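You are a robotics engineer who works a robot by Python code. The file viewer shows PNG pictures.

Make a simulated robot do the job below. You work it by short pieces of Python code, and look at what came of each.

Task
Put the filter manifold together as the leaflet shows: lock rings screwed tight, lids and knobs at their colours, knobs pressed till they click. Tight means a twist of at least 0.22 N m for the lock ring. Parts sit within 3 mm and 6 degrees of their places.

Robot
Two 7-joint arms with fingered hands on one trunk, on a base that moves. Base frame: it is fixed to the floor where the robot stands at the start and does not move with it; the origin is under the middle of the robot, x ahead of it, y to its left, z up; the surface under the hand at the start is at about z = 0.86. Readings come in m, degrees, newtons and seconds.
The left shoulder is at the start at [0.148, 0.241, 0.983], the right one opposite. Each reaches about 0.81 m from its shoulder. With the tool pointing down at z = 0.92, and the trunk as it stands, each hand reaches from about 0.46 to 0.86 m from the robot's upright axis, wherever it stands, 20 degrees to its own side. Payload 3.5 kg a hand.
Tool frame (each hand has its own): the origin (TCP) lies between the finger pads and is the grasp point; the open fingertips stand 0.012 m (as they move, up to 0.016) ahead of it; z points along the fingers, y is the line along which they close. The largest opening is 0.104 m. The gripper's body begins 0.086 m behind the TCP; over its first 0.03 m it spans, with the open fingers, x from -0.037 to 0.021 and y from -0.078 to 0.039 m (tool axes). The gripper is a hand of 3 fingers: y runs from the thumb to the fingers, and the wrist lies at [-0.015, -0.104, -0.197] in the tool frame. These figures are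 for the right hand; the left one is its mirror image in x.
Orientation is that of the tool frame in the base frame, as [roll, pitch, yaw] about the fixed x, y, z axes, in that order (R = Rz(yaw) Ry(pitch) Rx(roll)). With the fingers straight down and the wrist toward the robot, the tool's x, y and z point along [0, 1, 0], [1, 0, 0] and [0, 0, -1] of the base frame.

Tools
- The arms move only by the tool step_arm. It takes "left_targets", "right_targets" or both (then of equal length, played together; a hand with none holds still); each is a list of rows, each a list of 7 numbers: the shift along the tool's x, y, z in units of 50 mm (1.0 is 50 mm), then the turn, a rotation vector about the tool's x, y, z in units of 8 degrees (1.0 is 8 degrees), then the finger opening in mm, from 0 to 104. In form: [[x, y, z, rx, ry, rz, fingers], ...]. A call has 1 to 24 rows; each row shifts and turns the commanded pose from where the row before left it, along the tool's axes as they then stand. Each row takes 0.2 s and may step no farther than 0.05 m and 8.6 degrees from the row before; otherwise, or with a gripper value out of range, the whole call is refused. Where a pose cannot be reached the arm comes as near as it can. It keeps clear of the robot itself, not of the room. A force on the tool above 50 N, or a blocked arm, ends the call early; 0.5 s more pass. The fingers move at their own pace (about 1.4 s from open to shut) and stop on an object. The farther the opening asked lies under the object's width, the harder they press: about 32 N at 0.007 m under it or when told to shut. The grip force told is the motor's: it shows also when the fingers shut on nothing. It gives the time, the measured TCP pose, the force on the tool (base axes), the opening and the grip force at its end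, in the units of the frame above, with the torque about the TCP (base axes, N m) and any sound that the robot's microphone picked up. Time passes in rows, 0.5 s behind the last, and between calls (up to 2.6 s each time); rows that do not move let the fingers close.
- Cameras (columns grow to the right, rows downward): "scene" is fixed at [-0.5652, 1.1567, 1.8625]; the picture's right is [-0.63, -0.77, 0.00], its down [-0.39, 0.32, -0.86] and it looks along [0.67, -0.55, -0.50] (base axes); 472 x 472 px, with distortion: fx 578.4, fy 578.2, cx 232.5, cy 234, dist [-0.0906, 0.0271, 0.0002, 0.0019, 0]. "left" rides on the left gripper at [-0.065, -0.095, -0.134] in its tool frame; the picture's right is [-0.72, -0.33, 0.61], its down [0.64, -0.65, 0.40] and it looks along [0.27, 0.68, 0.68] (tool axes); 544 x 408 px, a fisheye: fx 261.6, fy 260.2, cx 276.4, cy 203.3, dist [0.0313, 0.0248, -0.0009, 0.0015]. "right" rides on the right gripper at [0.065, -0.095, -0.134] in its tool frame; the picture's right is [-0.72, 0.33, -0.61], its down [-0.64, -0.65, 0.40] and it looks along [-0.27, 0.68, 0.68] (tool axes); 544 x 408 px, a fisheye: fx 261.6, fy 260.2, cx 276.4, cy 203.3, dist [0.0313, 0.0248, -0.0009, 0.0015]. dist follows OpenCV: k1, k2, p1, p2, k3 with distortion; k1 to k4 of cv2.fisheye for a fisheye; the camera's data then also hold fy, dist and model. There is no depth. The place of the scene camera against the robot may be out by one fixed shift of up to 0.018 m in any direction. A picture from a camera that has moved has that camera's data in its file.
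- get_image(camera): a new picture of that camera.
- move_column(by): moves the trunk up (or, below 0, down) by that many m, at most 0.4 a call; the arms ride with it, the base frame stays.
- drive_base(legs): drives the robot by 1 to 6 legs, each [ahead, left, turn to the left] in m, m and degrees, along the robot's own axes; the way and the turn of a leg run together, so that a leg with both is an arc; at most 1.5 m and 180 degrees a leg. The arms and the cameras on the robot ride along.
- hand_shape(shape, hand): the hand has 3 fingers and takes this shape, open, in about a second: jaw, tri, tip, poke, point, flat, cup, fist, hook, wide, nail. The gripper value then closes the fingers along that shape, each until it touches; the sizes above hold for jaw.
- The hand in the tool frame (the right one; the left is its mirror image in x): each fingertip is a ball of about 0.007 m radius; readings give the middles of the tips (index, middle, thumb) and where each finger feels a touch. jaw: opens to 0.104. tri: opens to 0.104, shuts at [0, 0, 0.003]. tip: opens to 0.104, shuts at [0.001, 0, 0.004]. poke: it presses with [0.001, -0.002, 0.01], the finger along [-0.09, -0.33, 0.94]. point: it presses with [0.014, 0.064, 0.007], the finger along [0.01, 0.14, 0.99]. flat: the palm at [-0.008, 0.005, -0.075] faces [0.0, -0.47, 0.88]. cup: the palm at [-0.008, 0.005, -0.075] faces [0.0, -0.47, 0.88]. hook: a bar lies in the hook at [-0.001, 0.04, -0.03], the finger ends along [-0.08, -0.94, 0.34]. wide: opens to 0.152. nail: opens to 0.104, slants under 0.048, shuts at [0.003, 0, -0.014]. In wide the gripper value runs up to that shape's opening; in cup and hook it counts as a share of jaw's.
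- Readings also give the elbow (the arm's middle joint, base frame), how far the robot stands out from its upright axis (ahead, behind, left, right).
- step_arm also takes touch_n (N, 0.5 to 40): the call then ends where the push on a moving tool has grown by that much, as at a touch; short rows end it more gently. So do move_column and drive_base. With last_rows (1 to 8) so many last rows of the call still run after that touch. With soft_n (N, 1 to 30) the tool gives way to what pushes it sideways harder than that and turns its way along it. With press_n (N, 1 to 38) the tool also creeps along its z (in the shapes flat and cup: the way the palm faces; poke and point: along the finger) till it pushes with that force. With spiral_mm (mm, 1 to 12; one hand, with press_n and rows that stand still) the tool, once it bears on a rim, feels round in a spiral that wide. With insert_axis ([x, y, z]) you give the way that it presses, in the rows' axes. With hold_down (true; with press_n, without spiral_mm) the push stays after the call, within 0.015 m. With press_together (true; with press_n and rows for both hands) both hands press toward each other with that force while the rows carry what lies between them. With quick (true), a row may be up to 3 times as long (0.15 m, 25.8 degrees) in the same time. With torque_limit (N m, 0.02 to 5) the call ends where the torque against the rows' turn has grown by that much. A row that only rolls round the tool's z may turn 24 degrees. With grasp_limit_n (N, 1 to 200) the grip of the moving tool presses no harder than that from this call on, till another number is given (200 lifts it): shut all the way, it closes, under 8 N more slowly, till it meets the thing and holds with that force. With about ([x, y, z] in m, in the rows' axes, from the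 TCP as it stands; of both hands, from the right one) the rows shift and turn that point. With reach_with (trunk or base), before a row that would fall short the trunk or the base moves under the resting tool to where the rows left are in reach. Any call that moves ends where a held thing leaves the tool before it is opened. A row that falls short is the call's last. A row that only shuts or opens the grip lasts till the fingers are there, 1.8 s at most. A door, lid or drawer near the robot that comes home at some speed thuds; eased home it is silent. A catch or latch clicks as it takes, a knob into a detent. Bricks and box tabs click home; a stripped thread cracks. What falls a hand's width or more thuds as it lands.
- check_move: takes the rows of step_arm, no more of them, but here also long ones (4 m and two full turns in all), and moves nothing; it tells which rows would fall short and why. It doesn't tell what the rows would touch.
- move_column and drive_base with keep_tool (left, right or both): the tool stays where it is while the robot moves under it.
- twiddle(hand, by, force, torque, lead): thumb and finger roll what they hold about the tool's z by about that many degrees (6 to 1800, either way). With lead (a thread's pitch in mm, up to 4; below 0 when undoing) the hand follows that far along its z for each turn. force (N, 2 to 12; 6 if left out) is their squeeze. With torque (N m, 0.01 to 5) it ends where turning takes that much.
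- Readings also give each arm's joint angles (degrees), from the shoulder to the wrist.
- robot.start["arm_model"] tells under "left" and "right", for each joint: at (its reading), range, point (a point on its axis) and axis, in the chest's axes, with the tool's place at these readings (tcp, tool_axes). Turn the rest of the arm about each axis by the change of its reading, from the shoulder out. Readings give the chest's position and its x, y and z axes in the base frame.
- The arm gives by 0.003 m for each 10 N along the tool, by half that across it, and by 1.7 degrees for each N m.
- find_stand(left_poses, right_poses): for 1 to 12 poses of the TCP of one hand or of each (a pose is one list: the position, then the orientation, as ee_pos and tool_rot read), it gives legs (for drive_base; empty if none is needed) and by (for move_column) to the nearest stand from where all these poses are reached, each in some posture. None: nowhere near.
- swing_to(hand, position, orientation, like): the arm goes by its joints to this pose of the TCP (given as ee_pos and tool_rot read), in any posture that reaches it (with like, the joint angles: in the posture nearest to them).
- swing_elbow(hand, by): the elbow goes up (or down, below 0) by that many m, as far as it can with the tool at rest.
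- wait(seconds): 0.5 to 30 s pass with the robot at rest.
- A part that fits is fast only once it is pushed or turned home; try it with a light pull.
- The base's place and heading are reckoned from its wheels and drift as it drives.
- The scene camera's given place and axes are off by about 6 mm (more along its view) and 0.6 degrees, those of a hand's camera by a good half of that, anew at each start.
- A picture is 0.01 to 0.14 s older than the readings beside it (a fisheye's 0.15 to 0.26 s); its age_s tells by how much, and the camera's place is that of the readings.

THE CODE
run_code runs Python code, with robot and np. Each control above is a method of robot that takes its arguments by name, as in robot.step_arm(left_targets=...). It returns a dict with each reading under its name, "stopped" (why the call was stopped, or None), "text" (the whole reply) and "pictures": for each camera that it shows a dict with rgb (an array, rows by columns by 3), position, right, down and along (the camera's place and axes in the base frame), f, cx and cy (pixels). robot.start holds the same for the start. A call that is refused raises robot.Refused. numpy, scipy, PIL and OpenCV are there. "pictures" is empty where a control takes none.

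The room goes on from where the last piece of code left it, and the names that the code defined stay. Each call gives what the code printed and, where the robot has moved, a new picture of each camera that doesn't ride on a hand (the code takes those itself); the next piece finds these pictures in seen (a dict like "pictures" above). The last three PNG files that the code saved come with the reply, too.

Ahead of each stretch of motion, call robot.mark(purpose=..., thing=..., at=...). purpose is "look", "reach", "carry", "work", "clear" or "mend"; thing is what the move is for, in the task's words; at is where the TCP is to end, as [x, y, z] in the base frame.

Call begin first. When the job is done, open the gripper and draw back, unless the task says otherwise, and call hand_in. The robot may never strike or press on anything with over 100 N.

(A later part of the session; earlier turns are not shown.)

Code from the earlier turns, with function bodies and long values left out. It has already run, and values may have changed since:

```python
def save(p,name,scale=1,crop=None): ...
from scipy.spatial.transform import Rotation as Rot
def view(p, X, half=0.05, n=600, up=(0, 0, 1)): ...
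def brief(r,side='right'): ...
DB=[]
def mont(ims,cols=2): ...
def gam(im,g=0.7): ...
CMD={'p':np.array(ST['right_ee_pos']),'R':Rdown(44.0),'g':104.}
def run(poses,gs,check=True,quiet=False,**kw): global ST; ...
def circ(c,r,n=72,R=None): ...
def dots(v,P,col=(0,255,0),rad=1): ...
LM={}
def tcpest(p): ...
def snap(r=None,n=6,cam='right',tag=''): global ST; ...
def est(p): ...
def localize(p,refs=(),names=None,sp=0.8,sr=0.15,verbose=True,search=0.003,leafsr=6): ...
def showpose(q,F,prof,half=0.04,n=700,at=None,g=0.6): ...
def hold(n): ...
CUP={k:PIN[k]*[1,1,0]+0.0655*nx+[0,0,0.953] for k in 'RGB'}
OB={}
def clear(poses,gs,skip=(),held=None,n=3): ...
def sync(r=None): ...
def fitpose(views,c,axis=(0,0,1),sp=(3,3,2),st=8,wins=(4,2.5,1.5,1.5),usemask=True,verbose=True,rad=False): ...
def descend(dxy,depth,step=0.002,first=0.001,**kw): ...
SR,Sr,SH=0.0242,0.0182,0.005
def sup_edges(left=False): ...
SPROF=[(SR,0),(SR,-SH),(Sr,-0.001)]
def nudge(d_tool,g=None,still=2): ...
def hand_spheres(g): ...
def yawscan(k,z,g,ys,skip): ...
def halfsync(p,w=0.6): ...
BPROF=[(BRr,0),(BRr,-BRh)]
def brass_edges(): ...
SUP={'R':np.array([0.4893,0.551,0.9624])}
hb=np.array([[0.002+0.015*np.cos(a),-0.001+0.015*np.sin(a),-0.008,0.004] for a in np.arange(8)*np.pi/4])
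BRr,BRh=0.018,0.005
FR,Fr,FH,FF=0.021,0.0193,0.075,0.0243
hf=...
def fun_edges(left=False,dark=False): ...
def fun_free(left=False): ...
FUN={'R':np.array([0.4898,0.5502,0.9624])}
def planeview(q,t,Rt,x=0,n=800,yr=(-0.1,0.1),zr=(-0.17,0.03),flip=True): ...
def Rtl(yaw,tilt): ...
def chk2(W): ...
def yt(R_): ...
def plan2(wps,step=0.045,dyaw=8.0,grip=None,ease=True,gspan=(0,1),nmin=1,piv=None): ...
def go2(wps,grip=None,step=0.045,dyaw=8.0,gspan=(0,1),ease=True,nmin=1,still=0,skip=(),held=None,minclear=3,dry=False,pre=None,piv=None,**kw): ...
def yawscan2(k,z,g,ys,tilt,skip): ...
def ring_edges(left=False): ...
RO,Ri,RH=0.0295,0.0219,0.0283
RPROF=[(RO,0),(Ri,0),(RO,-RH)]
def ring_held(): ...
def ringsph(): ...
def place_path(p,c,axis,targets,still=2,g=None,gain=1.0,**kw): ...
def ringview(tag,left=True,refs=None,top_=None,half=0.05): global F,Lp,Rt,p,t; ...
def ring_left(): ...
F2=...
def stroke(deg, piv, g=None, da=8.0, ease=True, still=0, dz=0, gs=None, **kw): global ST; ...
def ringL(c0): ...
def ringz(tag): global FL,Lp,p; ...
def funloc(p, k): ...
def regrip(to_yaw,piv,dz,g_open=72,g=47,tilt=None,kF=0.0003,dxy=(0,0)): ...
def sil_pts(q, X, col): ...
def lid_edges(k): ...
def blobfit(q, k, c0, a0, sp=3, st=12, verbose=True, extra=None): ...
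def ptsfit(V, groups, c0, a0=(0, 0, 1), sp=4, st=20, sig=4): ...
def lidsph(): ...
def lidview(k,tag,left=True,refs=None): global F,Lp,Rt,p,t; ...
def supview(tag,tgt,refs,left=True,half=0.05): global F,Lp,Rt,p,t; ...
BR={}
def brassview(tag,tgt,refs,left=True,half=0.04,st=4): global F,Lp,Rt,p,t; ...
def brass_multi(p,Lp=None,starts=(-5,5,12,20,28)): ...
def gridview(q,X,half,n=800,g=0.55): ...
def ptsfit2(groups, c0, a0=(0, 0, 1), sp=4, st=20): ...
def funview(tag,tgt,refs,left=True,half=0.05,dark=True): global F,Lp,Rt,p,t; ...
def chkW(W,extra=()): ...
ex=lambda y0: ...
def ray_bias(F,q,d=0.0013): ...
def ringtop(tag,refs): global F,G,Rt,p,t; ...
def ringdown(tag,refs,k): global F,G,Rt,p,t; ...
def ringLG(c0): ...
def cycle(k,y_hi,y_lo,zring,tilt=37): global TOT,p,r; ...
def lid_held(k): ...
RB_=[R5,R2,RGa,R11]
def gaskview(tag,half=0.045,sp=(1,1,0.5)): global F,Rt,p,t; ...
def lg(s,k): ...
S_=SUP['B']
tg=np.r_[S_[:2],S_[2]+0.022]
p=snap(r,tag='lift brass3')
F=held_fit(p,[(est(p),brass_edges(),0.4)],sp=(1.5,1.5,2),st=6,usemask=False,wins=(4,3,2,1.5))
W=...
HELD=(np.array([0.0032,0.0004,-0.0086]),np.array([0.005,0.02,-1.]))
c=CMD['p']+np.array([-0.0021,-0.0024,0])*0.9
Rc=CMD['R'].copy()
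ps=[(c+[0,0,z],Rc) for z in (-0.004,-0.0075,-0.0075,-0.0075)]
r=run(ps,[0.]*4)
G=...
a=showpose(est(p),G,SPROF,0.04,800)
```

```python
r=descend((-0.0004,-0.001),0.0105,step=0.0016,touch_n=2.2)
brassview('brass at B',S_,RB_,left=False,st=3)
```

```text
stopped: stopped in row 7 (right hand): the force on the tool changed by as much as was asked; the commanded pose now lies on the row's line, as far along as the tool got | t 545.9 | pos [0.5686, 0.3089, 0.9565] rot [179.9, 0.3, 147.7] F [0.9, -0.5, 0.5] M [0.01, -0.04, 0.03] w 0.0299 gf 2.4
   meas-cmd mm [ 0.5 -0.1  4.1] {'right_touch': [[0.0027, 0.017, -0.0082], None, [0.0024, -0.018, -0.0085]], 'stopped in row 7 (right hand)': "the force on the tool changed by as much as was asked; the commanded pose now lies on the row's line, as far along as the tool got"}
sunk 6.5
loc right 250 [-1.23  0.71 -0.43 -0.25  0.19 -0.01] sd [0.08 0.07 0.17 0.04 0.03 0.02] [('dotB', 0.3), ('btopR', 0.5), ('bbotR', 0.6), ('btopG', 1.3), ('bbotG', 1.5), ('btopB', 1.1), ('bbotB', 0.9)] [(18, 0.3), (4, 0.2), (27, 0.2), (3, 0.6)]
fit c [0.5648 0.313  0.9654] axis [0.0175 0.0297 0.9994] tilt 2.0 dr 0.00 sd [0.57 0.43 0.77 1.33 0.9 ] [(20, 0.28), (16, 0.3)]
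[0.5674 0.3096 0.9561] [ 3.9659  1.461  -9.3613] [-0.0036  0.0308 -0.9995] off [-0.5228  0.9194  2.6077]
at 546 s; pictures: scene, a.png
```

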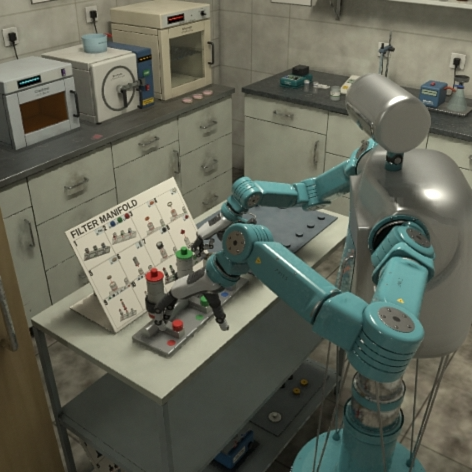

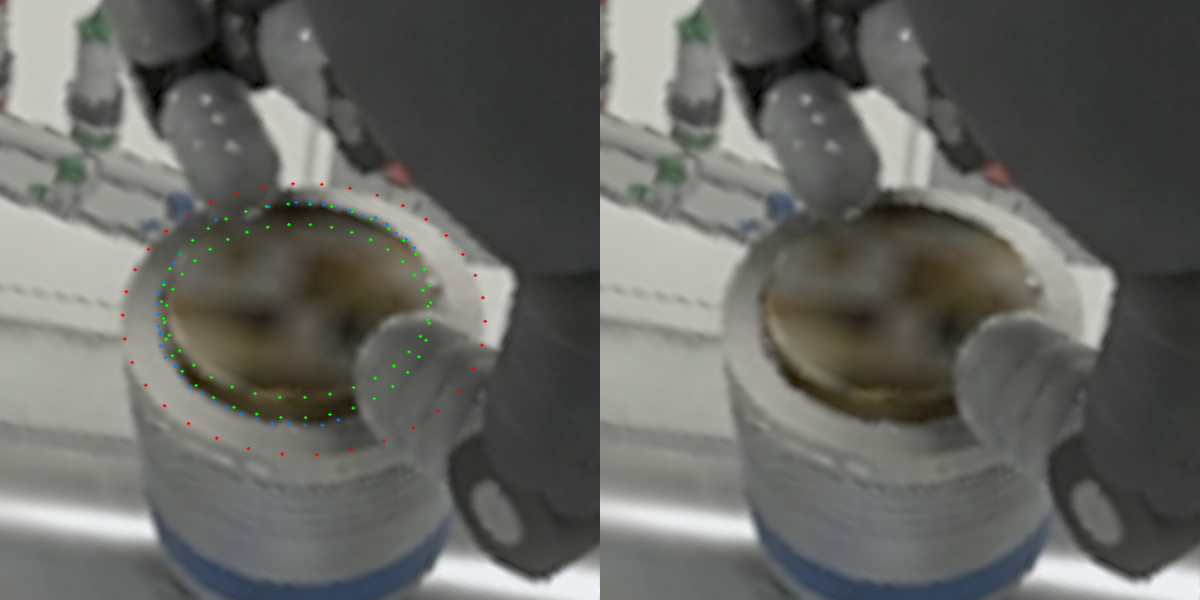

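```python
c=CMD['p'].copy();Rc=CMD['R'].copy()
robot.mark(purpose='clear',thing='brass disc',at=[float(c[0]),float(c[1]),float(c[2]+0.034)])
zs=[0.0,0.0005,0.003,0.012,0.024,0.034,0.034,0.034]
r=run([(c+[0,0,z],Rc) for z in zs],[36.,41.,43.,44.,44.,44.,44.,44.],grasp_limit_n=200)
p=snap(r,tag='brass B free');localize(p,RB_)
F=fitpose([(est(p),[('c',BRr,0,180,170,'any')],0.4)],S_+[0,0,0.0003],(0,0,1),sp=(1,1,1),st=3,usemask=False,wins=(2.5,1.5,1.2))
G=fitpose([(est(p),sup_edges()[:2],0.4)],S_,(0,0,1),sp=(1.5,1.5,0.5),st=2,usemask=False)
print((F['c']-S_)*1000,(G['c']-S_)*1000)
a=showpose(est(p),F,BPROF[:1],0.04,700);dots(a,circ(S_,SR,36),(255,0,0))
save(mont([a,gam(view(est(p),S_,0.04,700),0.6)]),'a.png')
```

```text
stopped: None | t 548.4 | pos [0.568, 0.3084, 0.9901] rot [179.9, 0.3, 147.7] F [1.2, 0.2, -0.2] M [0.0, 0.01, -0.04] w 0.0427 gf 0.0
   meas-cmd mm [-0.6 -0.5 -0.4] {'right_mean force': [-0.1, -0.28, 0.15]}
loc right 251 [-0.82  1.2   0.22 -0.23  0.16 -0.03] sd [0.09 0.07 0.2  0.05 0.04 0.03] [('dotB', 0.2), ('btopR', 0.6), ('bbotR', 0.8), ('btopG', 1.2), ('bbotG', 1.3), ('btopB', 1.1), ('bbotB', 1.2)] [(15, 0.4), (8, 0.2), (26, 0.1), (4, 0.7)]
fit c [0.5639 0.3132 0.9636] axis [-0.0907 -0.025   0.9956] tilt 5.4 dr 0.00 sd [0.43 0.29 0.76 1.69 1.1 ] [(38, 0.2)]
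fit c [0.5642 0.3119 0.9628] axis [-0.0274 -0.0028  0.9996] tilt 1.6 dr 0.00 sd [0.29 0.3  0.48 1.34 1.15] [(15, 0.1), (13, 0.23)]
[-1.437   1.1362  0.7959] [-1.1213 -0.2008 -0.0215]
at 548 s; pictures: scene, a.png
```

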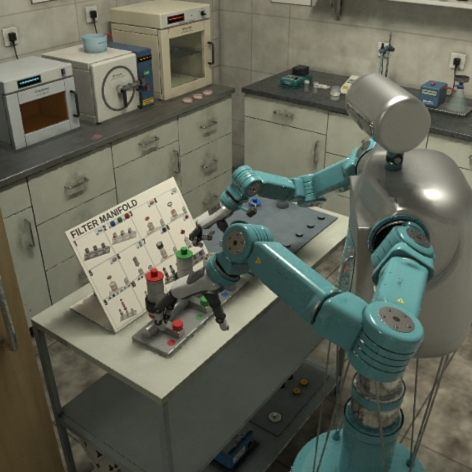

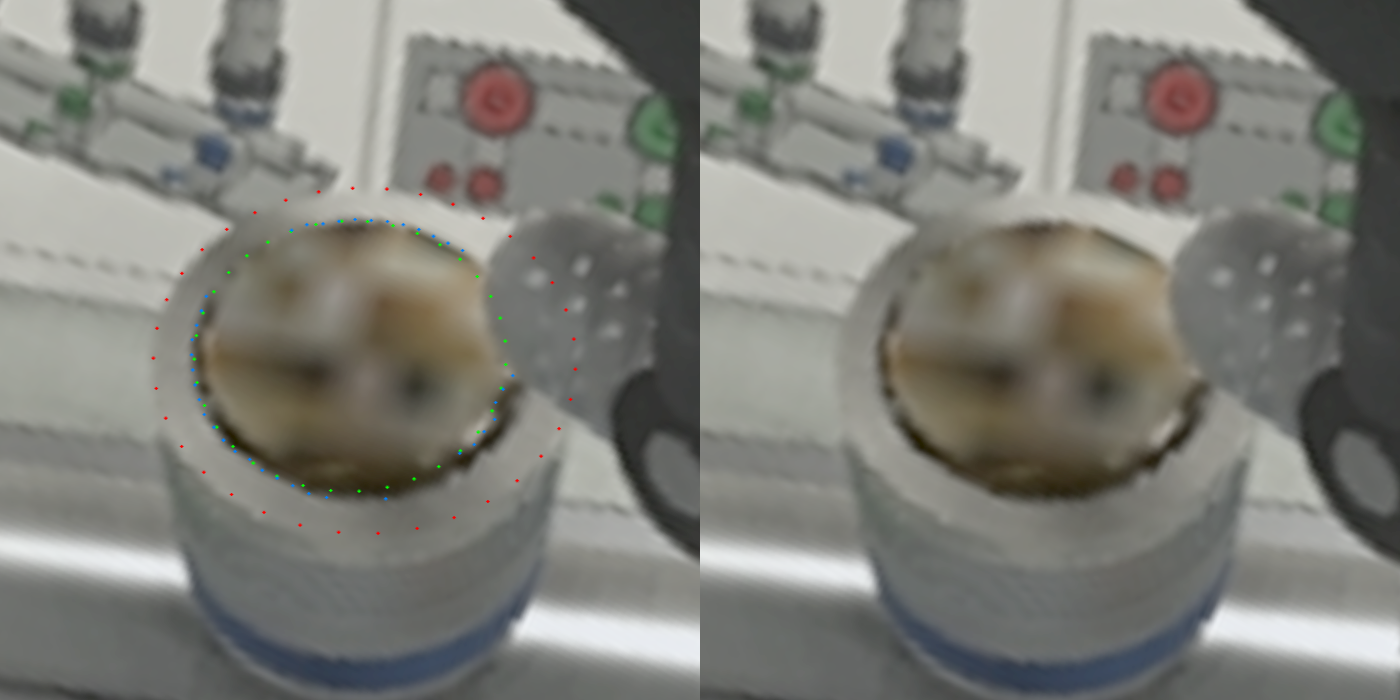

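```python
Gc=G['c']
ims=[gam(view(est(p),Gc,0.03,700),0.7),gam(view(est(DB[184]),SUP['G'],0.03,700),0.7)]
for d in DB[:150]:
    if 'brass' in d['tag']: print(d['id'],d['tag'],d['tcp'])
save(mont(ims),'a.png')
F2=fitpose([(est(DB[184]),[('c',BRr,0,180,170,'any')],0.4)],SUP['G']+[0,0,0.0003],(0,0,1),sp=(1,1,1),st=3,usemask=False,wins=(2.5,1.5,1.2));print((F2['c']-SUP['G'])*1000)
```

```text
Traceback (most recent call last):
  File "code266", line 4, in <module>
    if 'brass' in d['tag']: print(d['id'],d['tag'],d['tcp'])
                  ~^^^^^^^
KeyError: 'tag'
at 548 s; pictures: none, as the robot has not moved
```

```python
save(mont(ims),'a.png')
F2=fitpose([(est(DB[184]),[('c',BRr,0,180,170,'any')],0.4)],SUP['G']+[0,0,0.0003],(0,0,1),sp=(1,1,1),st=3,usemask=False,wins=(2.5,1.5,1.2));print((F2['c']-SUP['G'])*1000)
print([(d['id'],d['tag']) for d in DB[:150] if 'brass' in d.get('tag','')])
```

```text
fit c [0.5269 0.4314 0.9636] axis [-0.096  -0.0013  0.9954] tilt 5.5 dr 0.00 sd [0.31 0.39 0.8  1.29 1.44] [(37, 0.2)]
[-0.7338  0.5084  0.839 ]
[(70, 'hover brass1'), (71, 'at brass1'), (72, 'grip brass1'), (73, 'grip brass1'), (74, 'lifted brass1'), (75, 'hover brassR'), (77, 'above brassR'), (78, 'at brassR'), (79, 'released brassR')]
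at 548 s; pictures: a.png
```

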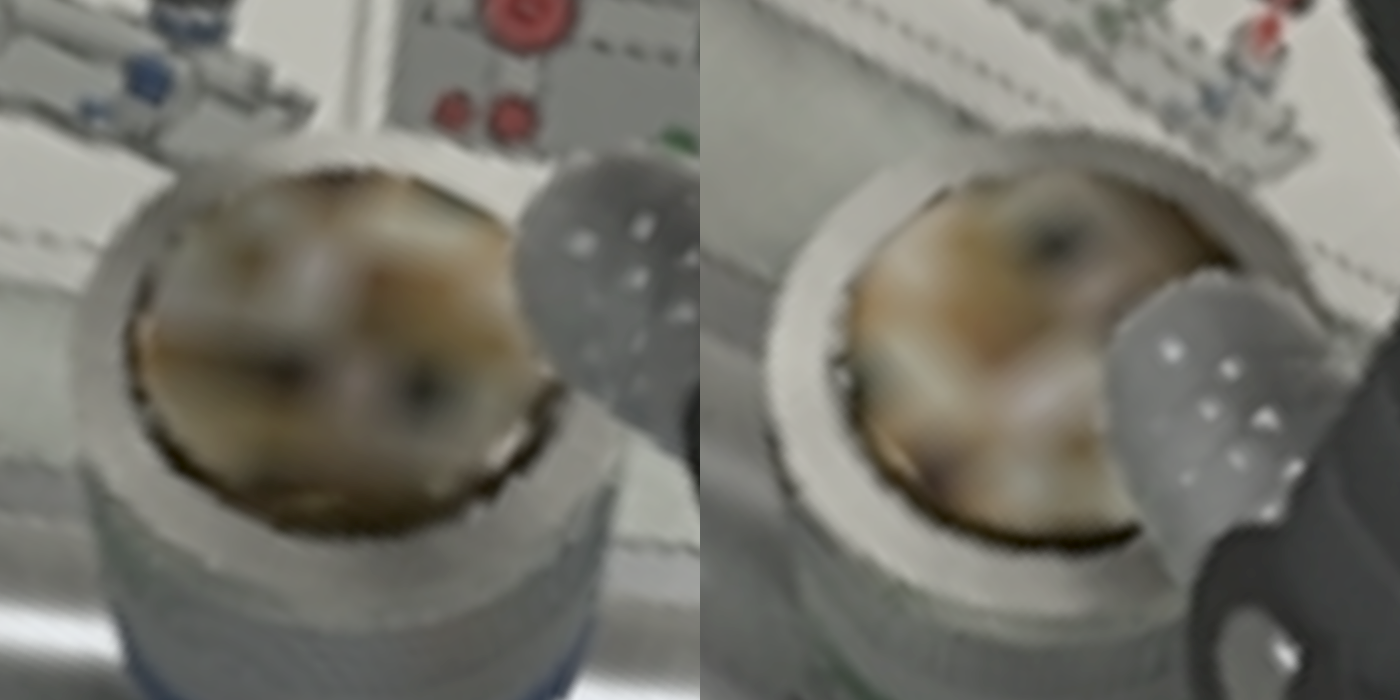

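```python
SUP['B']=np.array([0.5647,0.3120,0.9628]);S_=SUP['B']
f3=BR['fun3']; print(FF,FR,Fr,FH,hf)
SHAPE='jaw';c0=dict(CMD)
for y in (-30,-20,-10,0,10,20,30,40):
    CMD['p']=np.array([f3[0],f3[1],0.966]);CMD['R']=Rtl(y,0);CMD['g']=60
    cl=clear([(np.array([f3[0],f3[1],0.9175]),Rtl(y,0))],[60],skip=['fun3']);CMD.update(c0)
    print(y,cl,'|',(chk2([(0.7,0.05,1.02,(58+y)/2,0),(f3[0],f3[1],0.98,y,0),(f3[0],f3[1],0.9175,y,0)]) or 'ok')[:100])
print(clear([(CMD['p'],CMD['R'])],[104]))
SHAPE='nail'
# the funnel as seen from the disc's hover
q=DB[243];Ff=fitpose([(est(q),fun_free(),0.4)],f3,(0,0,1),sp=(3,3,0.3),st=0.2,usemask=False,wins=(5,3,2,1.5));print((Ff['c']-f3)*1000)
```

```text
0.0243 0.021 0.0193 0.075 [[ 0.0142  0.0031  0.0446  0.008 ]
 [ 0.0092  0.0151  0.0446  0.008 ]
 [-0.0028  0.0201  0.0446  0.008 ]
 [-0.0149  0.0151  0.0446  0.008 ]
 [-0.0198  0.0031  0.0446  0.008 ]
 [-0.0149 -0.0089  0.0446  0.008 ]
 [-0.0028 -0.0139  0.0446  0.008 ]
 [ 0.0092 -0.0089  0.0446  0.008 ]
 [ 0.      0.      0.02    0.022 ]]
-30 {} | ok
-20 {} | ok
-10 {} | ok
0 {} | ok
10 {} | ok
20 {} | ok
30 {} | ok
40 {} | ok
{'cupB': (17.9, 0, 0)}
fit c [ 0.797  -0.2     0.8655] axis [-0.      0.0004  1.    ] tilt 0.0 dr 0.00 sd [0.14 0.25 0.24 0.19 0.14] [(32, 0.11), (12, 0.35), (12, 0.13)]
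[ 0.2878  0.2906 -0.0279]
at 548 s; pictures: scene
```

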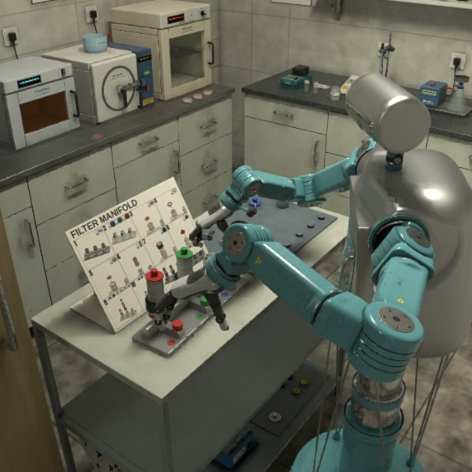

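```python
f3=Ff['c'].copy()
robot.mark(purpose='reach',thing='funnel',at=[float(f3[0]),float(f3[1]),0.9175])
ST=robot.hand_shape(shape='jaw',hand='right');SHAPE='jaw';CMD['g']=104;sync();brief(ST)
PV=(-0.002,0.001,0)
W=[(0.63,0.19,1.005,48,0),(0.775,-0.15,0.995,24,0),(f3[0],f3[1],0.968,20,0)]
r=go2(W,grip=60,gspan=(0,0.8),piv=PV,still=2,minclear=5)
p=snap(r,tag='hover fun3');t,Rt=tcpest(p)
F=fitpose([(est(p),fun_free(),0.4)],f3,(0,0,1),sp=(3,3,0.5),st=0.3,usemask=True,wins=(6,4,2.5,1.5))
print((F['c']-f3)*1000,(F['c']-t)@Rt*1000,r['right_joint angles'])
save(mont([showpose(est(p),F,[(FF,0),(FR,0.0378),(FR,FH)],0.07,700,at=F['c']+[0,0,0.04]),gam(view(est(p),F['c']+[0,0,0.04],0.07,700),0.7)]),'a.png')
```

```text
stopped: None | t 549.3 | pos [0.568, 0.3083, 0.9898] rot [-180.0, 0.3, 147.7] F [0.4, -0.1, 0.1] M [-0.02, -0.02, 0.0] w 0.094 gf 0.1
rows 14 clearance {}
stopped: None | t 553.0 | pos [0.7947, -0.1968, 0.9689] rot [-179.5, 0.3, 110.3] F [-0.2, -0.9, 1.0] M [-0.01, -0.02, -0.02] w 0.0588 gf 0.1
   meas-cmd mm [-0.7  1.6  0.9] {'right_mean force': [0.28, -0.22, 0.01]}
fit c [ 0.7971 -0.2006  0.8658] axis [ 0.0067 -0.0062  1.    ] tilt 0.5 dr 0.00 sd [0.48 0.19 0.47 0.19 0.27] [(34, 0.1), (19, 0.24), (11, 0.29), (10, 0.47)]
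[ 0.0648 -0.5957  0.3077] [ -3.8319   1.8414 103.0979] [-27.7, 58.6, 52.0, 80.1, 67.9, -63.0, -11.4]
at 553 s; pictures: scene, a.png
```

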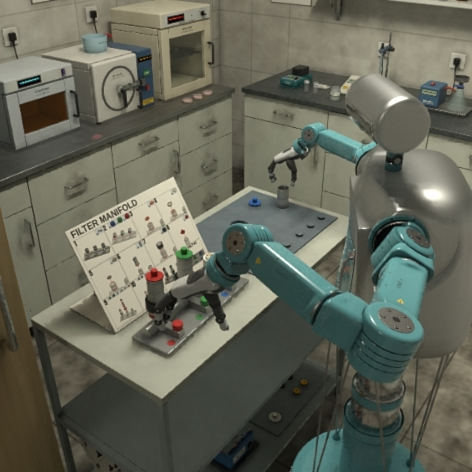

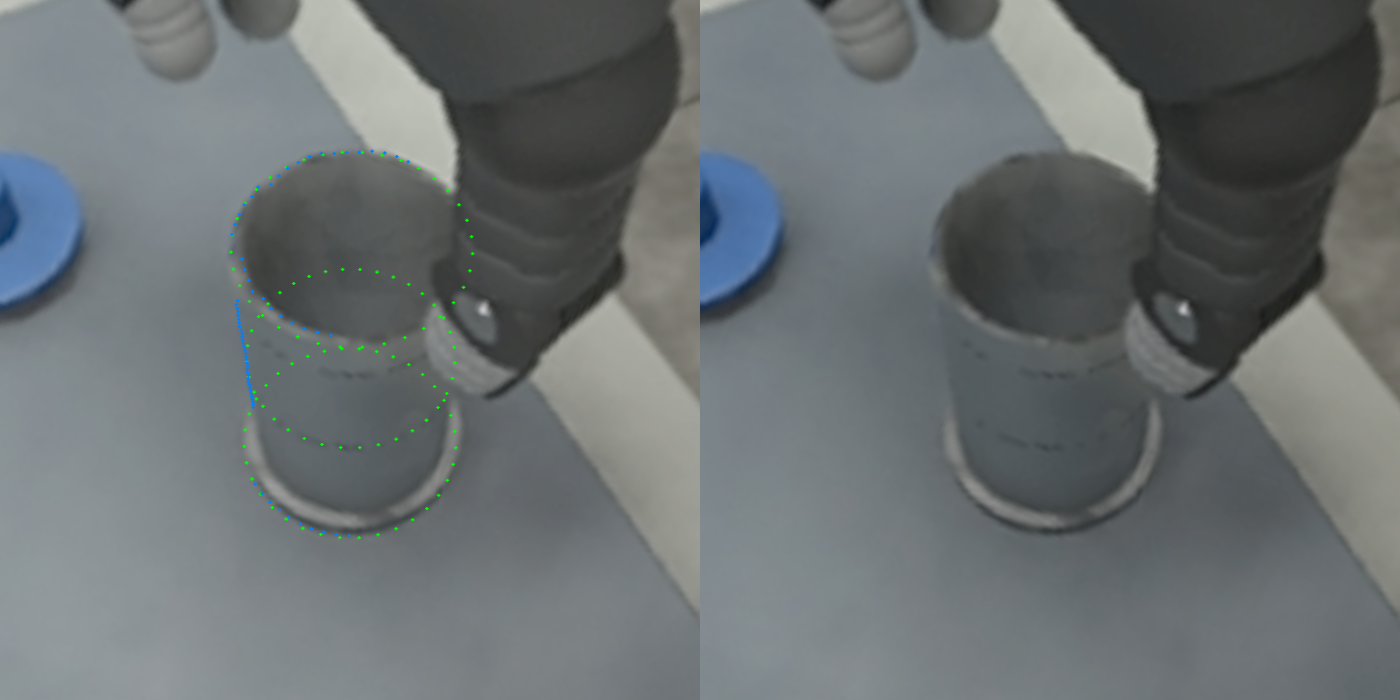

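```python
f3=np.r_[F['c'][:2],0.8656]
halfsync(p,0.5)
PV=(-0.0017,0.001,0)
r=go2([(f3[0],f3[1],0.948,20,0),(f3[0],f3[1],0.9178,20,0)],step=0.015,piv=PV,grip=57,still=2,skip=['fun3'])
p=snap(r,tag='at fun3');t,Rt=tcpest(p)
F=fitpose([(est(p),fun_edges(dark=False),0.4)],f3,(0,0,1),sp=(2,2,0.5),st=0.3,usemask=True,wins=(4,2.5,1.5))
print((F['c']-f3)*1000,(F['c']+[0,0,0.05]-t)@Rt*1000,r['right_fingertips'])
save(mont([showpose(est(p),F,[(FF,0),(FR,0.0378),(FR,FH)],0.07,700,at=F['c']+[0,0,0.04]),gam(view(est(p),F['c']+[0,0,0.04],0.07,700),0.7)]),'a.png')
```

```text
rows 5 clearance {}
stopped: None | t 554.5 | pos [0.796, -0.1992, 0.9179] rot [180.0, 0.2, 109.8] F [-0.8, 0.0, 0.3] M [0.0, 0.02, -0.01] w 0.0588 gf 0.0
   meas-cmd mm [0.4 0.1 0.1] {'right_mean force': [0.38, 0.52, -0.35]}
fit c [ 0.7983 -0.2005  0.8657] axis [-0.0012  0.0031  1.    ] tilt 0.2 dr 0.00 sd [0.28 0.15 0.45 0.19 0.2 ] [(29, 0.19), (16, 0.23), (14, 0.12), (11, 0.4)]
[1.1662 0.119  0.0559] [-1.9401  1.7072  2.2509] [[0.0062, 0.0363, 0.0043], [-0.011, 0.0359, 0.0036], [0.0002, -0.038, 0.0029]]
at 555 s; pictures: scene, a.png
```

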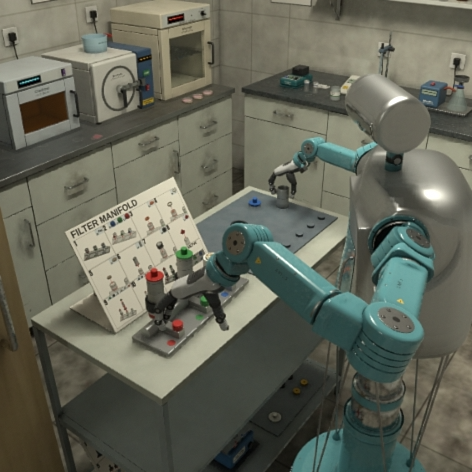

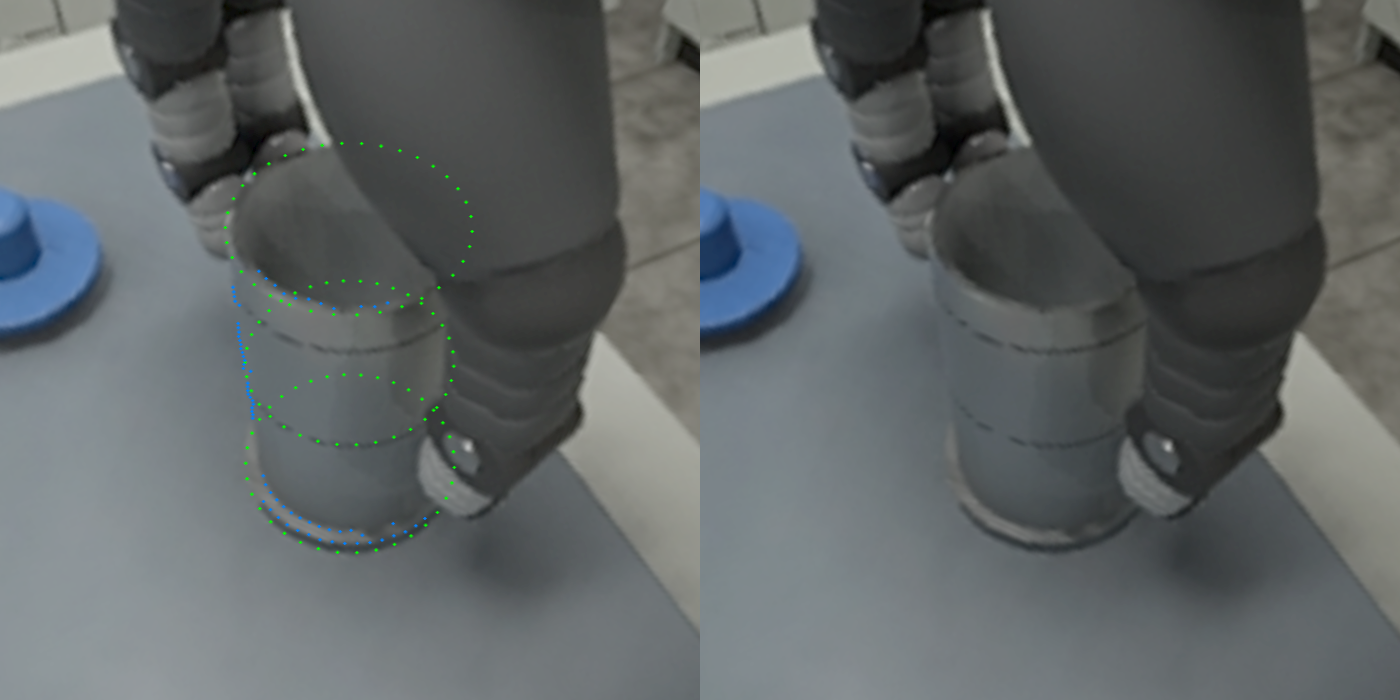

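```python
ps,_=hold(7)
r=run(ps,[52.,48.,44.,40.,36.5,33.,33.])
p=snap(r,tag='grip fun3');t,Rt=tcpest(p)
F=fitpose([(est(p),fun_edges(dark=False),0.4)],F['c'],(0,0,1),sp=(2,2,0.5),st=1.5,usemask=True,wins=(3,2,1.5))
print((F['c']-f3)*1000,(F['c']-t)@Rt*1000,F['R'][:,2]@Rt,r['right_fingertips'])
save(mont([showpose(est(p),F,[(FF,0),(FR,0.0378),(FR,FH)],0.07,700,at=F['c']+[0,0,0.04]),gam(view(est(p),F['c']+[0,0,0.04],0.07,700),0.7)]),'a.png')
```

```text
stopped: None | t 556.8 | pos [0.7959, -0.1992, 0.9179] rot [180.0, 0.1, 109.6] F [0.2, 0.0, -0.2] M [0.04, 0.04, -0.01] w 0.035 gf 9.9
   meas-cmd mm [0.3 0.1 0.1] {'right_mean force': [-0.03, 0.06, 0.05], 'right_touch': [[0.0035, 0.0221, 0.0039], [-0.0089, 0.0228, 0.0028], [0.0003, -0.0199, 0.0026]]}
fit c [ 0.7997 -0.2008  0.8657] axis [-0.0091  0.0056  0.9999] tilt 0.6 dr 0.00 sd [0.26 0.2  0.48 0.3  0.29] [(21, 0.2), (22, 0.23), (18, 0.35), (8, 0.43)]
[ 2.6487 -0.276   0.0856] [-2.7539  3.0722 52.2193] [ 0.0066 -0.0067 -1.    ] [[0.0065, 0.0258, 0.004], [-0.0118, 0.0258, 0.0038], [0.0001, -0.0243, 0.003]]
at 557 s; pictures: scene, a.png
```

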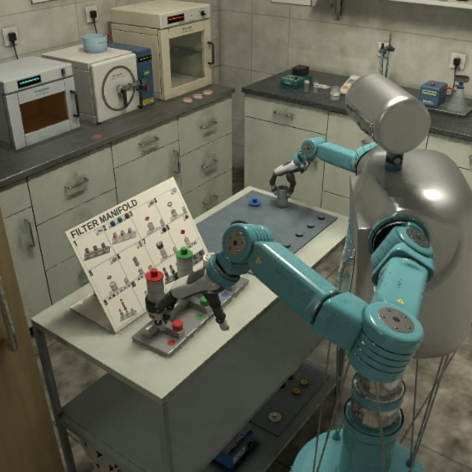

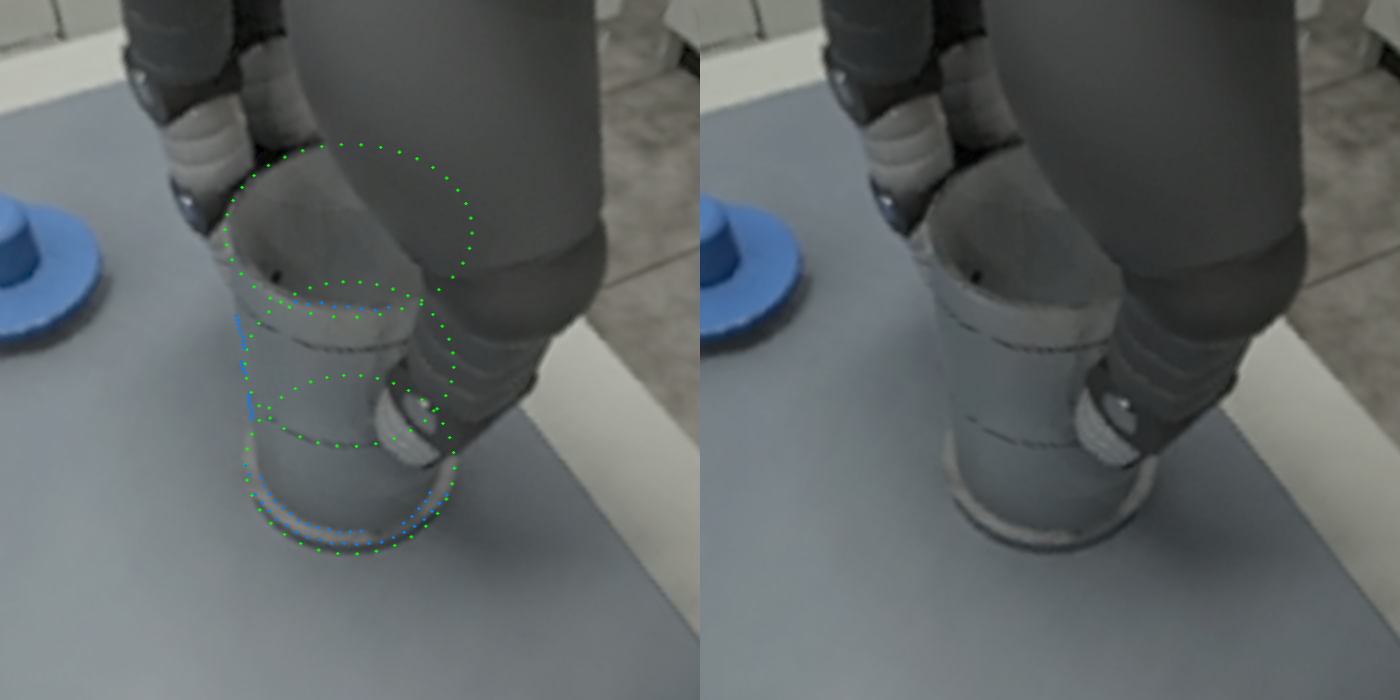

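```python
HELD=(np.array([-0.0025,0.0029,0.052]),np.array([0,0,-1.]))
OB.pop('fun3');tg=S_+[0,0,0.021]
robot.mark(purpose='carry',thing='funnel',at=[float(S_[0]),float(S_[1]),1.0145])
c=CMD['p']+CMD['R']@HELD[0]
W=[(c[0]-0.002,c[1]+0.003,0.895,20,0),(0.775,-0.15,0.945,24,0),(0.66,0.10,0.990,44,0),(0.585,0.265,0.998,56,0),(tg[0],tg[1],tg[2],60,0)]
go2(W,step=0.042,piv=HELD[0],held=hf,dry=True)
r=go2(W,step=0.042,piv=HELD[0],held=hf,still=2,minclear=8)
print(r['right_joint angles'])
funview('fun over B',S_,RB_,left=False)
```

```text
rows 16 clearance {'cupB': (18.2, 15, 20)}
None
rows 16 clearance {'cupB': (18.2, 15, 20)}
stopped: None | t 560.7 | pos [0.5636, 0.3115, 1.0385] rot [179.9, -0.2, 149.8] F [-0.3, -0.2, -1.2] M [0.01, -0.01, -0.02] w 0.0361 gf 16.0
   meas-cmd mm [2.5 0.8 2.7] {'right_mean force': [0.2, 0.38, -1.41], 'right_touch': [[0.0055, 0.0219, 0.0039], [-0.0093, 0.022, 0.0029], [0.0003, -0.0189, 0.0032]]}
[-51.3, 138.1, 40.4, 118.2, 58.2, -38.2, 77.0]
loc right 255 [ 0.25  0.1  -0.52 -0.18  0.13  0.07] sd [0.13 0.1  0.2  0.05 0.04 0.03] [('dotG', 1.4), ('dotB', 0.5), ('btopR', 0.7), ('bbotR', 0.9), ('btopG', 1.9), ('bbotG', 1.5), ('btopB', 1.0), ('bbotB', 1.4)] [(8, 0.5), (5, 0.2), (20, 0.2), (7, 0.6)]
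fit c [0.5678 0.3133 0.986 ] axis [-0.0063 -0.0041  1.    ] tilt 0.4 dr -0.00 sd [0.25 0.28 0.48 0.4  0.23] [(22, 0.18), (16, 0.33), (14, 0.27), (3, 0.08)]
[0.5639 0.3116 1.038 ] [-2.7839  3.534  51.9858] [ 0.0072 -0.0088 -0.9999] off [ 3.1056  1.2625 23.1717]
at 561 s; pictures: scene, a.png
```

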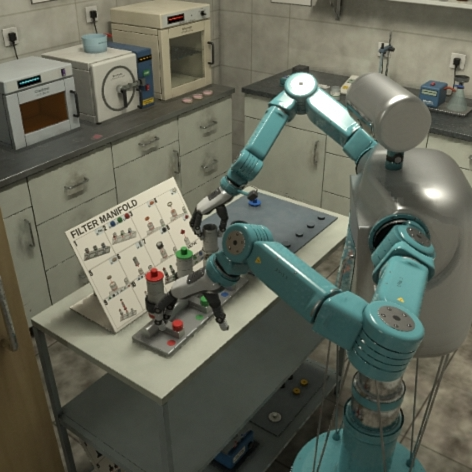

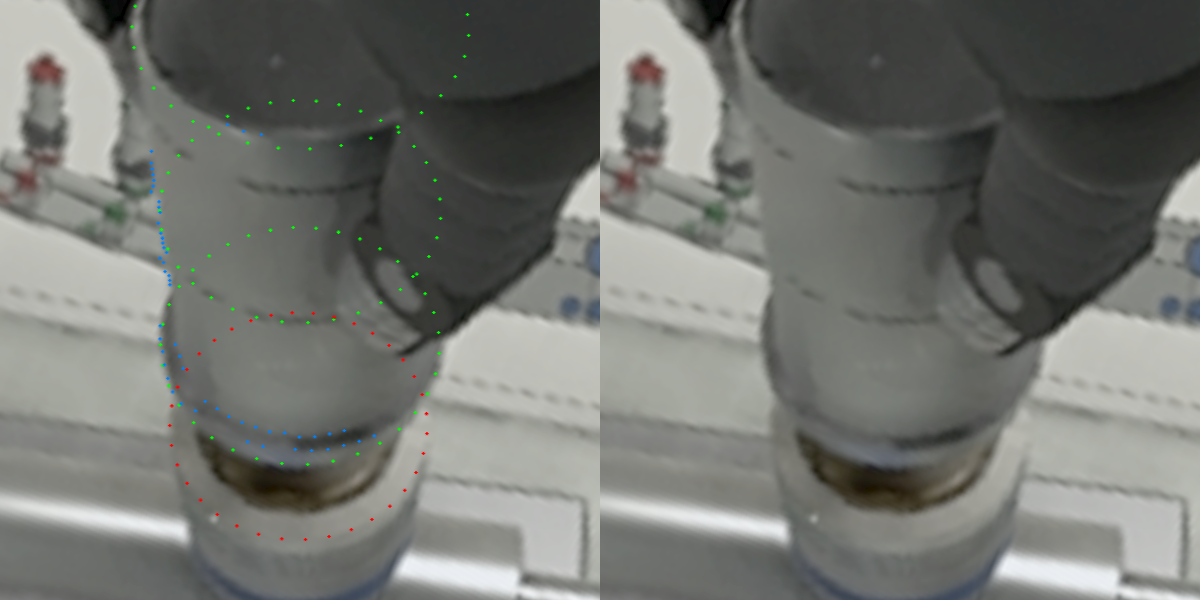

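```python
S_=np.array([0.5650,0.3119,0.9628])
off=F['c']-S_;mc=np.array(ST['right_ee_pos'])-CMD['p']
c=CMD['p']+0.6*mc-np.r_[off[:2],0];Rc=CMD['R'].copy();dz=off[2]-0.0055
ps=[(c+[0,0,-dz*u],Rc) for u in (0.4,0.8,1,1,1)]
r=run(ps,[CMD['g']]*5)
funview('fun near B',S_,RB_,left=False)
```

```text
stopped: None | t 561.8 | pos [0.5624, 0.3104, 1.0212] rot [179.9, -0.3, 149.8] F [0.2, -0.5, -1.6] M [0.03, 0.02, 0.0] w 0.0357 gf 12.0
   meas-cmd mm [2.6 0.6 1.5] {'right_mean force': [-0.16, -0.01, -1.63], 'right_touch': [[0.0042, 0.0218, 0.0038], [-0.0089, 0.0215, 0.0043], [0.0009, -0.0191, 0.0027]]}
loc right 256 [ 0.14  1.01  0.28 -0.15  0.03  0.04] sd [0.1  0.08 0.21 0.05 0.04 0.03] [('dotG', 1.1), ('dotB', 0.5), ('btopR', 0.7), ('bbotR', 0.8), ('btopG', 1.3), ('bbotG', 1.7), ('btopB', 1.0), ('bbotB', 1.3)] [(8, 0.3), (24, 0.2), (6, 0.9)]
fit c [0.5664 0.3129 0.9695] axis [0.0128 0.006  0.9999] tilt 0.8 dr -0.00 sd [0.37 0.33 0.48 0.87 1.12] [(20, 0.07), (15, 0.28), (13, 0.21)]
[0.5625 0.3114 1.0215] [-2.774   3.2868 51.9669] [-0.0037  0.011  -0.9999] off [1.3786 1.0447 6.6996]
at 562 s; pictures: scene, a.png
```

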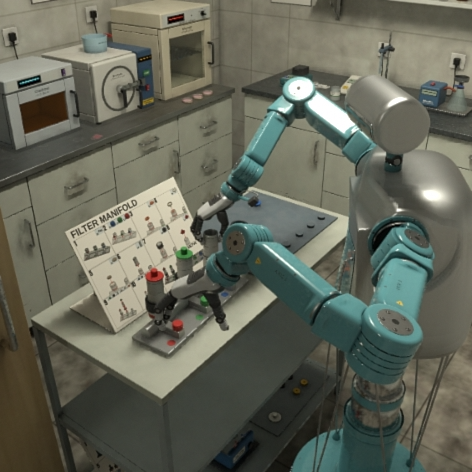

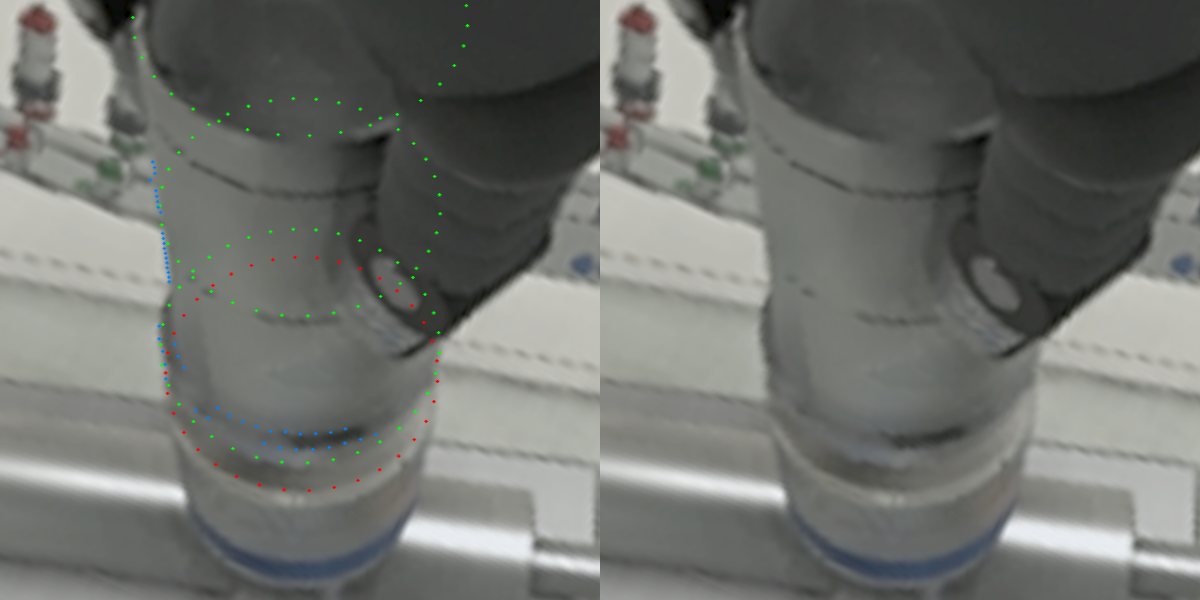

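```python
r=descend((-0.0011,-0.0008),0.0105,step=0.0016,first=0.0007,touch_n=4)
funview('fun on B',S_,RB_,left=False)
```

```text
stopped: None | t 563.9 | pos [0.5599, 0.3118, 1.0137] rot [179.8, -0.2, 149.8] F [0.3, -0.6, 1.5] M [0.0, -0.03, -0.04] w 0.0362 gf 15.9
   meas-cmd mm [1.2 2.8 4.5] {'right_touch': [[0.0042, 0.0219, 0.0036], [-0.0091, 0.0219, 0.0049], [0.0001, -0.0193, 0.0032]]}
sunk 7.5
loc right 257 [ 0.3  -1.06  0.54 -0.1   0.08  0.06] sd [0.1  0.08 0.22 0.05 0.04 0.03] [('dotG', 0.9), ('dotB', 0.4), ('btopR', 0.6), ('bbotR', 0.7), ('btopG', 1.6), ('bbotG', 1.2), ('btopB', 0.8), ('bbotB', 1.2)] [(7, 0.3), (23, 0.2), (3, 1.0)]
fit c [0.5648 0.3121 0.9622] axis [-0.0147 -0.0026  0.9999] tilt 0.9 dr -0.00 sd [0.24 0.25 0.48 0.38 0.25] [(26, 0.09), (19, 0.27), (14, 0.28), (3, 0.18)]
[0.5602 0.3107 1.0142] [-3.4703  3.3655 51.9858] [ 0.0152 -0.0084 -0.9998] off [-0.2465  0.1623 -0.5517]
at 564 s; pictures: scene, a.png
```

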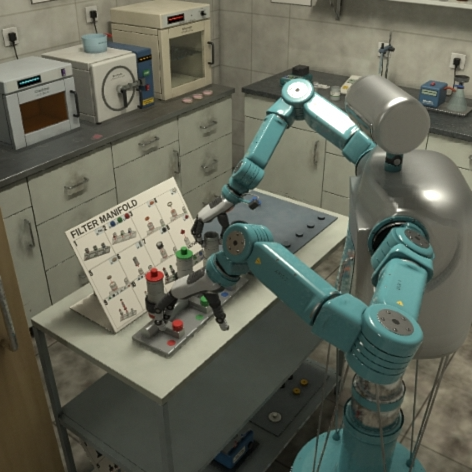

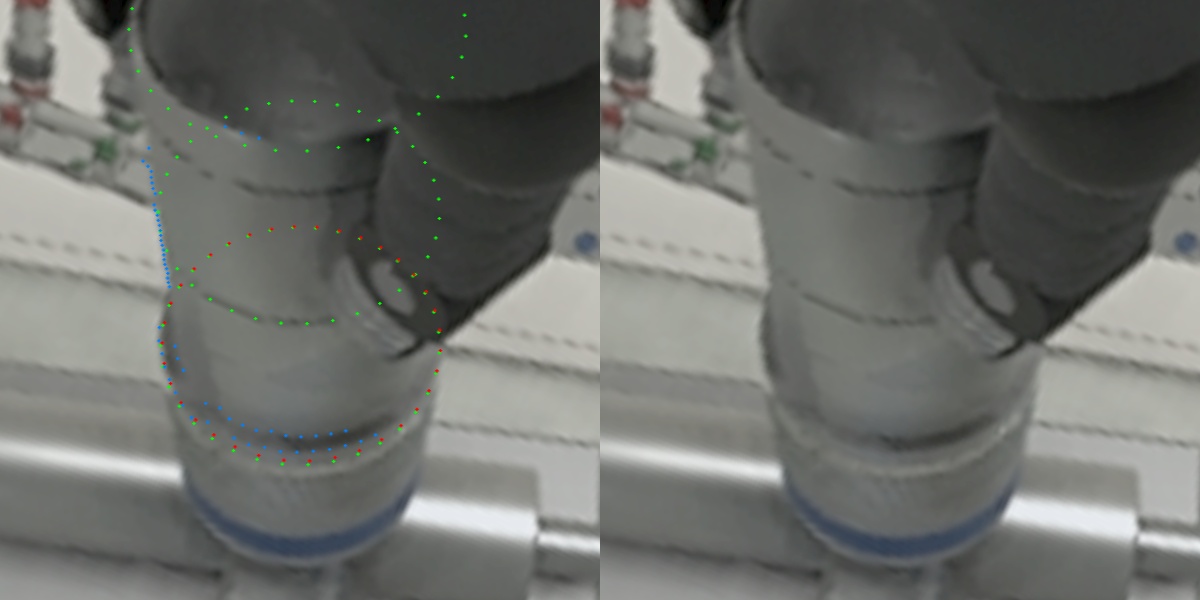

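```python
mc=np.array(ST['right_ee_pos'])-CMD['p']
c=CMD['p']+mc*[0.4,0.4,0.6];Rc=CMD['R'].copy()
robot.mark(purpose='clear',thing='funnel',at=[float(c[0]),float(c[1]),float(c[2]+0.056)])
zs=[0,0,0,0.002,0.014,0.034,0.050,0.056,0.056,0.056];gs=[38.,44.,52.,60.,62.,62.,62.,62.,62.,62.]
sh=Rc@np.array([-0.0005,0.002,0])
r=run([(c+[0,0,z]+sh*min(1,z/0.014),Rc) for z in zs],gs)
p=snap(r,tag='fun B free');localize(p,RB_)
F=fitpose([(est(p),fun_free(),0.4)],S_,(0,0,1),sp=(1.5,1.5,0.5),st=1.5,wins=(3,2,1.5))
print((F['c']-S_)*1000,(F['c']+FH*F['R'][:,2]-S_)*1000)
a=showpose(est(p),F,[(FF,0),(FR,0.0378),(FR,FH)],0.06,700,at=F['c']+[0,0,0.03]);dots(a,circ(S_,SR,36),(255,0,0))
save(mont([a,gam(view(est(p),F['c']+[0,0,0.03],0.06,700),0.7)]),'a.png')
print(r['right_joint angles'],r['right_elbow'])
```

```text
stopped: None | t 566.8 | pos [0.564, 0.3134, 1.0718] rot [179.9, -0.2, 149.8] F [0.5, 0.2, -0.9] M [-0.01, 0.02, -0.01] w 0.0608 gf 0.0
   meas-cmd mm [3.4 1.8 3.9] {'right_mean force': [0.13, 0.1, -0.08]}
loc right 258 [-0.21  0.8  -1.55 -0.02  0.16  0.07] sd [0.16 0.13 0.25 0.05 0.05 0.02] [('dotG', 1.4), ('dotB', 0.6), ('btopR', 0.5), ('bbotR', 0.9), ('btopG', 1.3), ('bbotG', 1.3), ('btopB', 0.6), ('bbotB', 1.3)] [(9, 0.5), (8, 0.3), (20, 0.2), (14, 0.4)]
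fit c [0.565  0.3121 0.9631] axis [-0.0181 -0.0098  0.9998] tilt 1.2 dr 0.00 sd [0.52 0.4  0.43 0.38 0.42] [(7, 0.27), (40, 0.12), (19, 0.23), (7, 0.27), (8, 0.33)]
[-0.0285  0.1628  0.3328] [-1.3852 -0.5693 75.317 ]
[-44.6, 138.7, 40.0, 118.5, 67.5, -38.3, 71.3] [0.5554, -0.0297, 1.3986]
at 567 s; pictures: scene, a.png
```

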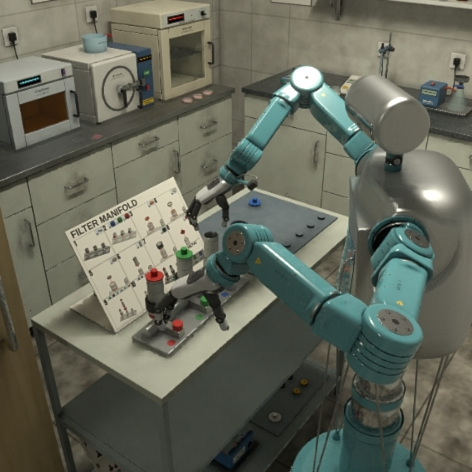

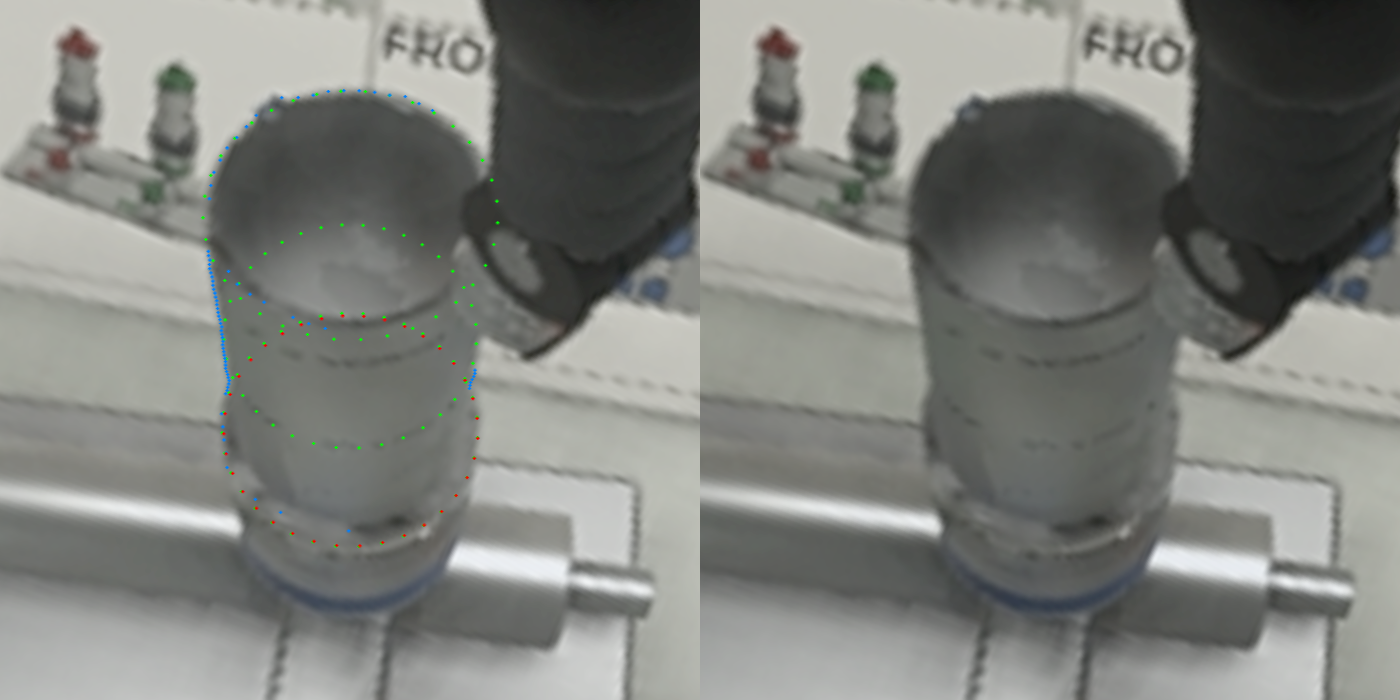

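```python
FUN['B']=np.array([0.5649,0.3120,0.9628]);OB['funB']=[0.5652,0.3121,0.0245,0.96,1.039]
pB=p
save(mont([gam(view(est(p),np.r_[CUP['G'][:2],1.01],0.08,600),0.8),gam(view(est(p),np.r_[CUP['R'][:2],1.01],0.08,600),0.8)]),'a.png')
PIV=np.array([-0.0025,0.001,0.0025]);k2=LM['ring2']['c']
c0=dict(CMD)
for y in (-25,-10,5,20,35,50,65,80):
    R_=Rtl(y,40);pp=np.r_[k2[:2],0.8855]-R_@PIV
    CMD['p']=pp+[0,0,0.04];CMD['R']=R_;CMD['g']=78
    cl=clear([(pp,R_)],[78],skip=['ring2']);CMD.update(c0)
    print(y,cl,'|',(chk2([(0.66,0.18,1.05,(60+y)/2,20),(pp[0],pp[1],0.93,y,40),(*pp,y,40)]) or 'ok')[:100])
print(RPROF,RH)
```

```text
-25 {} | ok
-10 {} | ok
5 {'st_s3': (15.8, 0, 11)} | ok
20 {'st_s3': (16.1, 0, 11)} | ok
35 {} | row 2, 3 (row 2: joint 1, 5 at its end (1 is at the shoulder); short by 0.037 m and 4.0 degrees; ano
50 {} | row 2, 3 (row 2: joint 1, 5 at its end (1 is at the shoulder); short by 0.061 m and 6.0 degrees; ano
65 {} | row 2, 3 (row 2: joint 1, 5 at its end (1 is at the shoulder); short by 0.084 m and 8.0 degrees; the
80 {} | row 2, 3 (row 2: joint 1, 5 at its end (1 is at the shoulder); short by 0.104 m and 12.0 degrees; th
[(0.0295, 0), (0.0219, 0), (0.0295, -0.0283)] 0.0283
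at 567 s; pictures: scene, a.png
```

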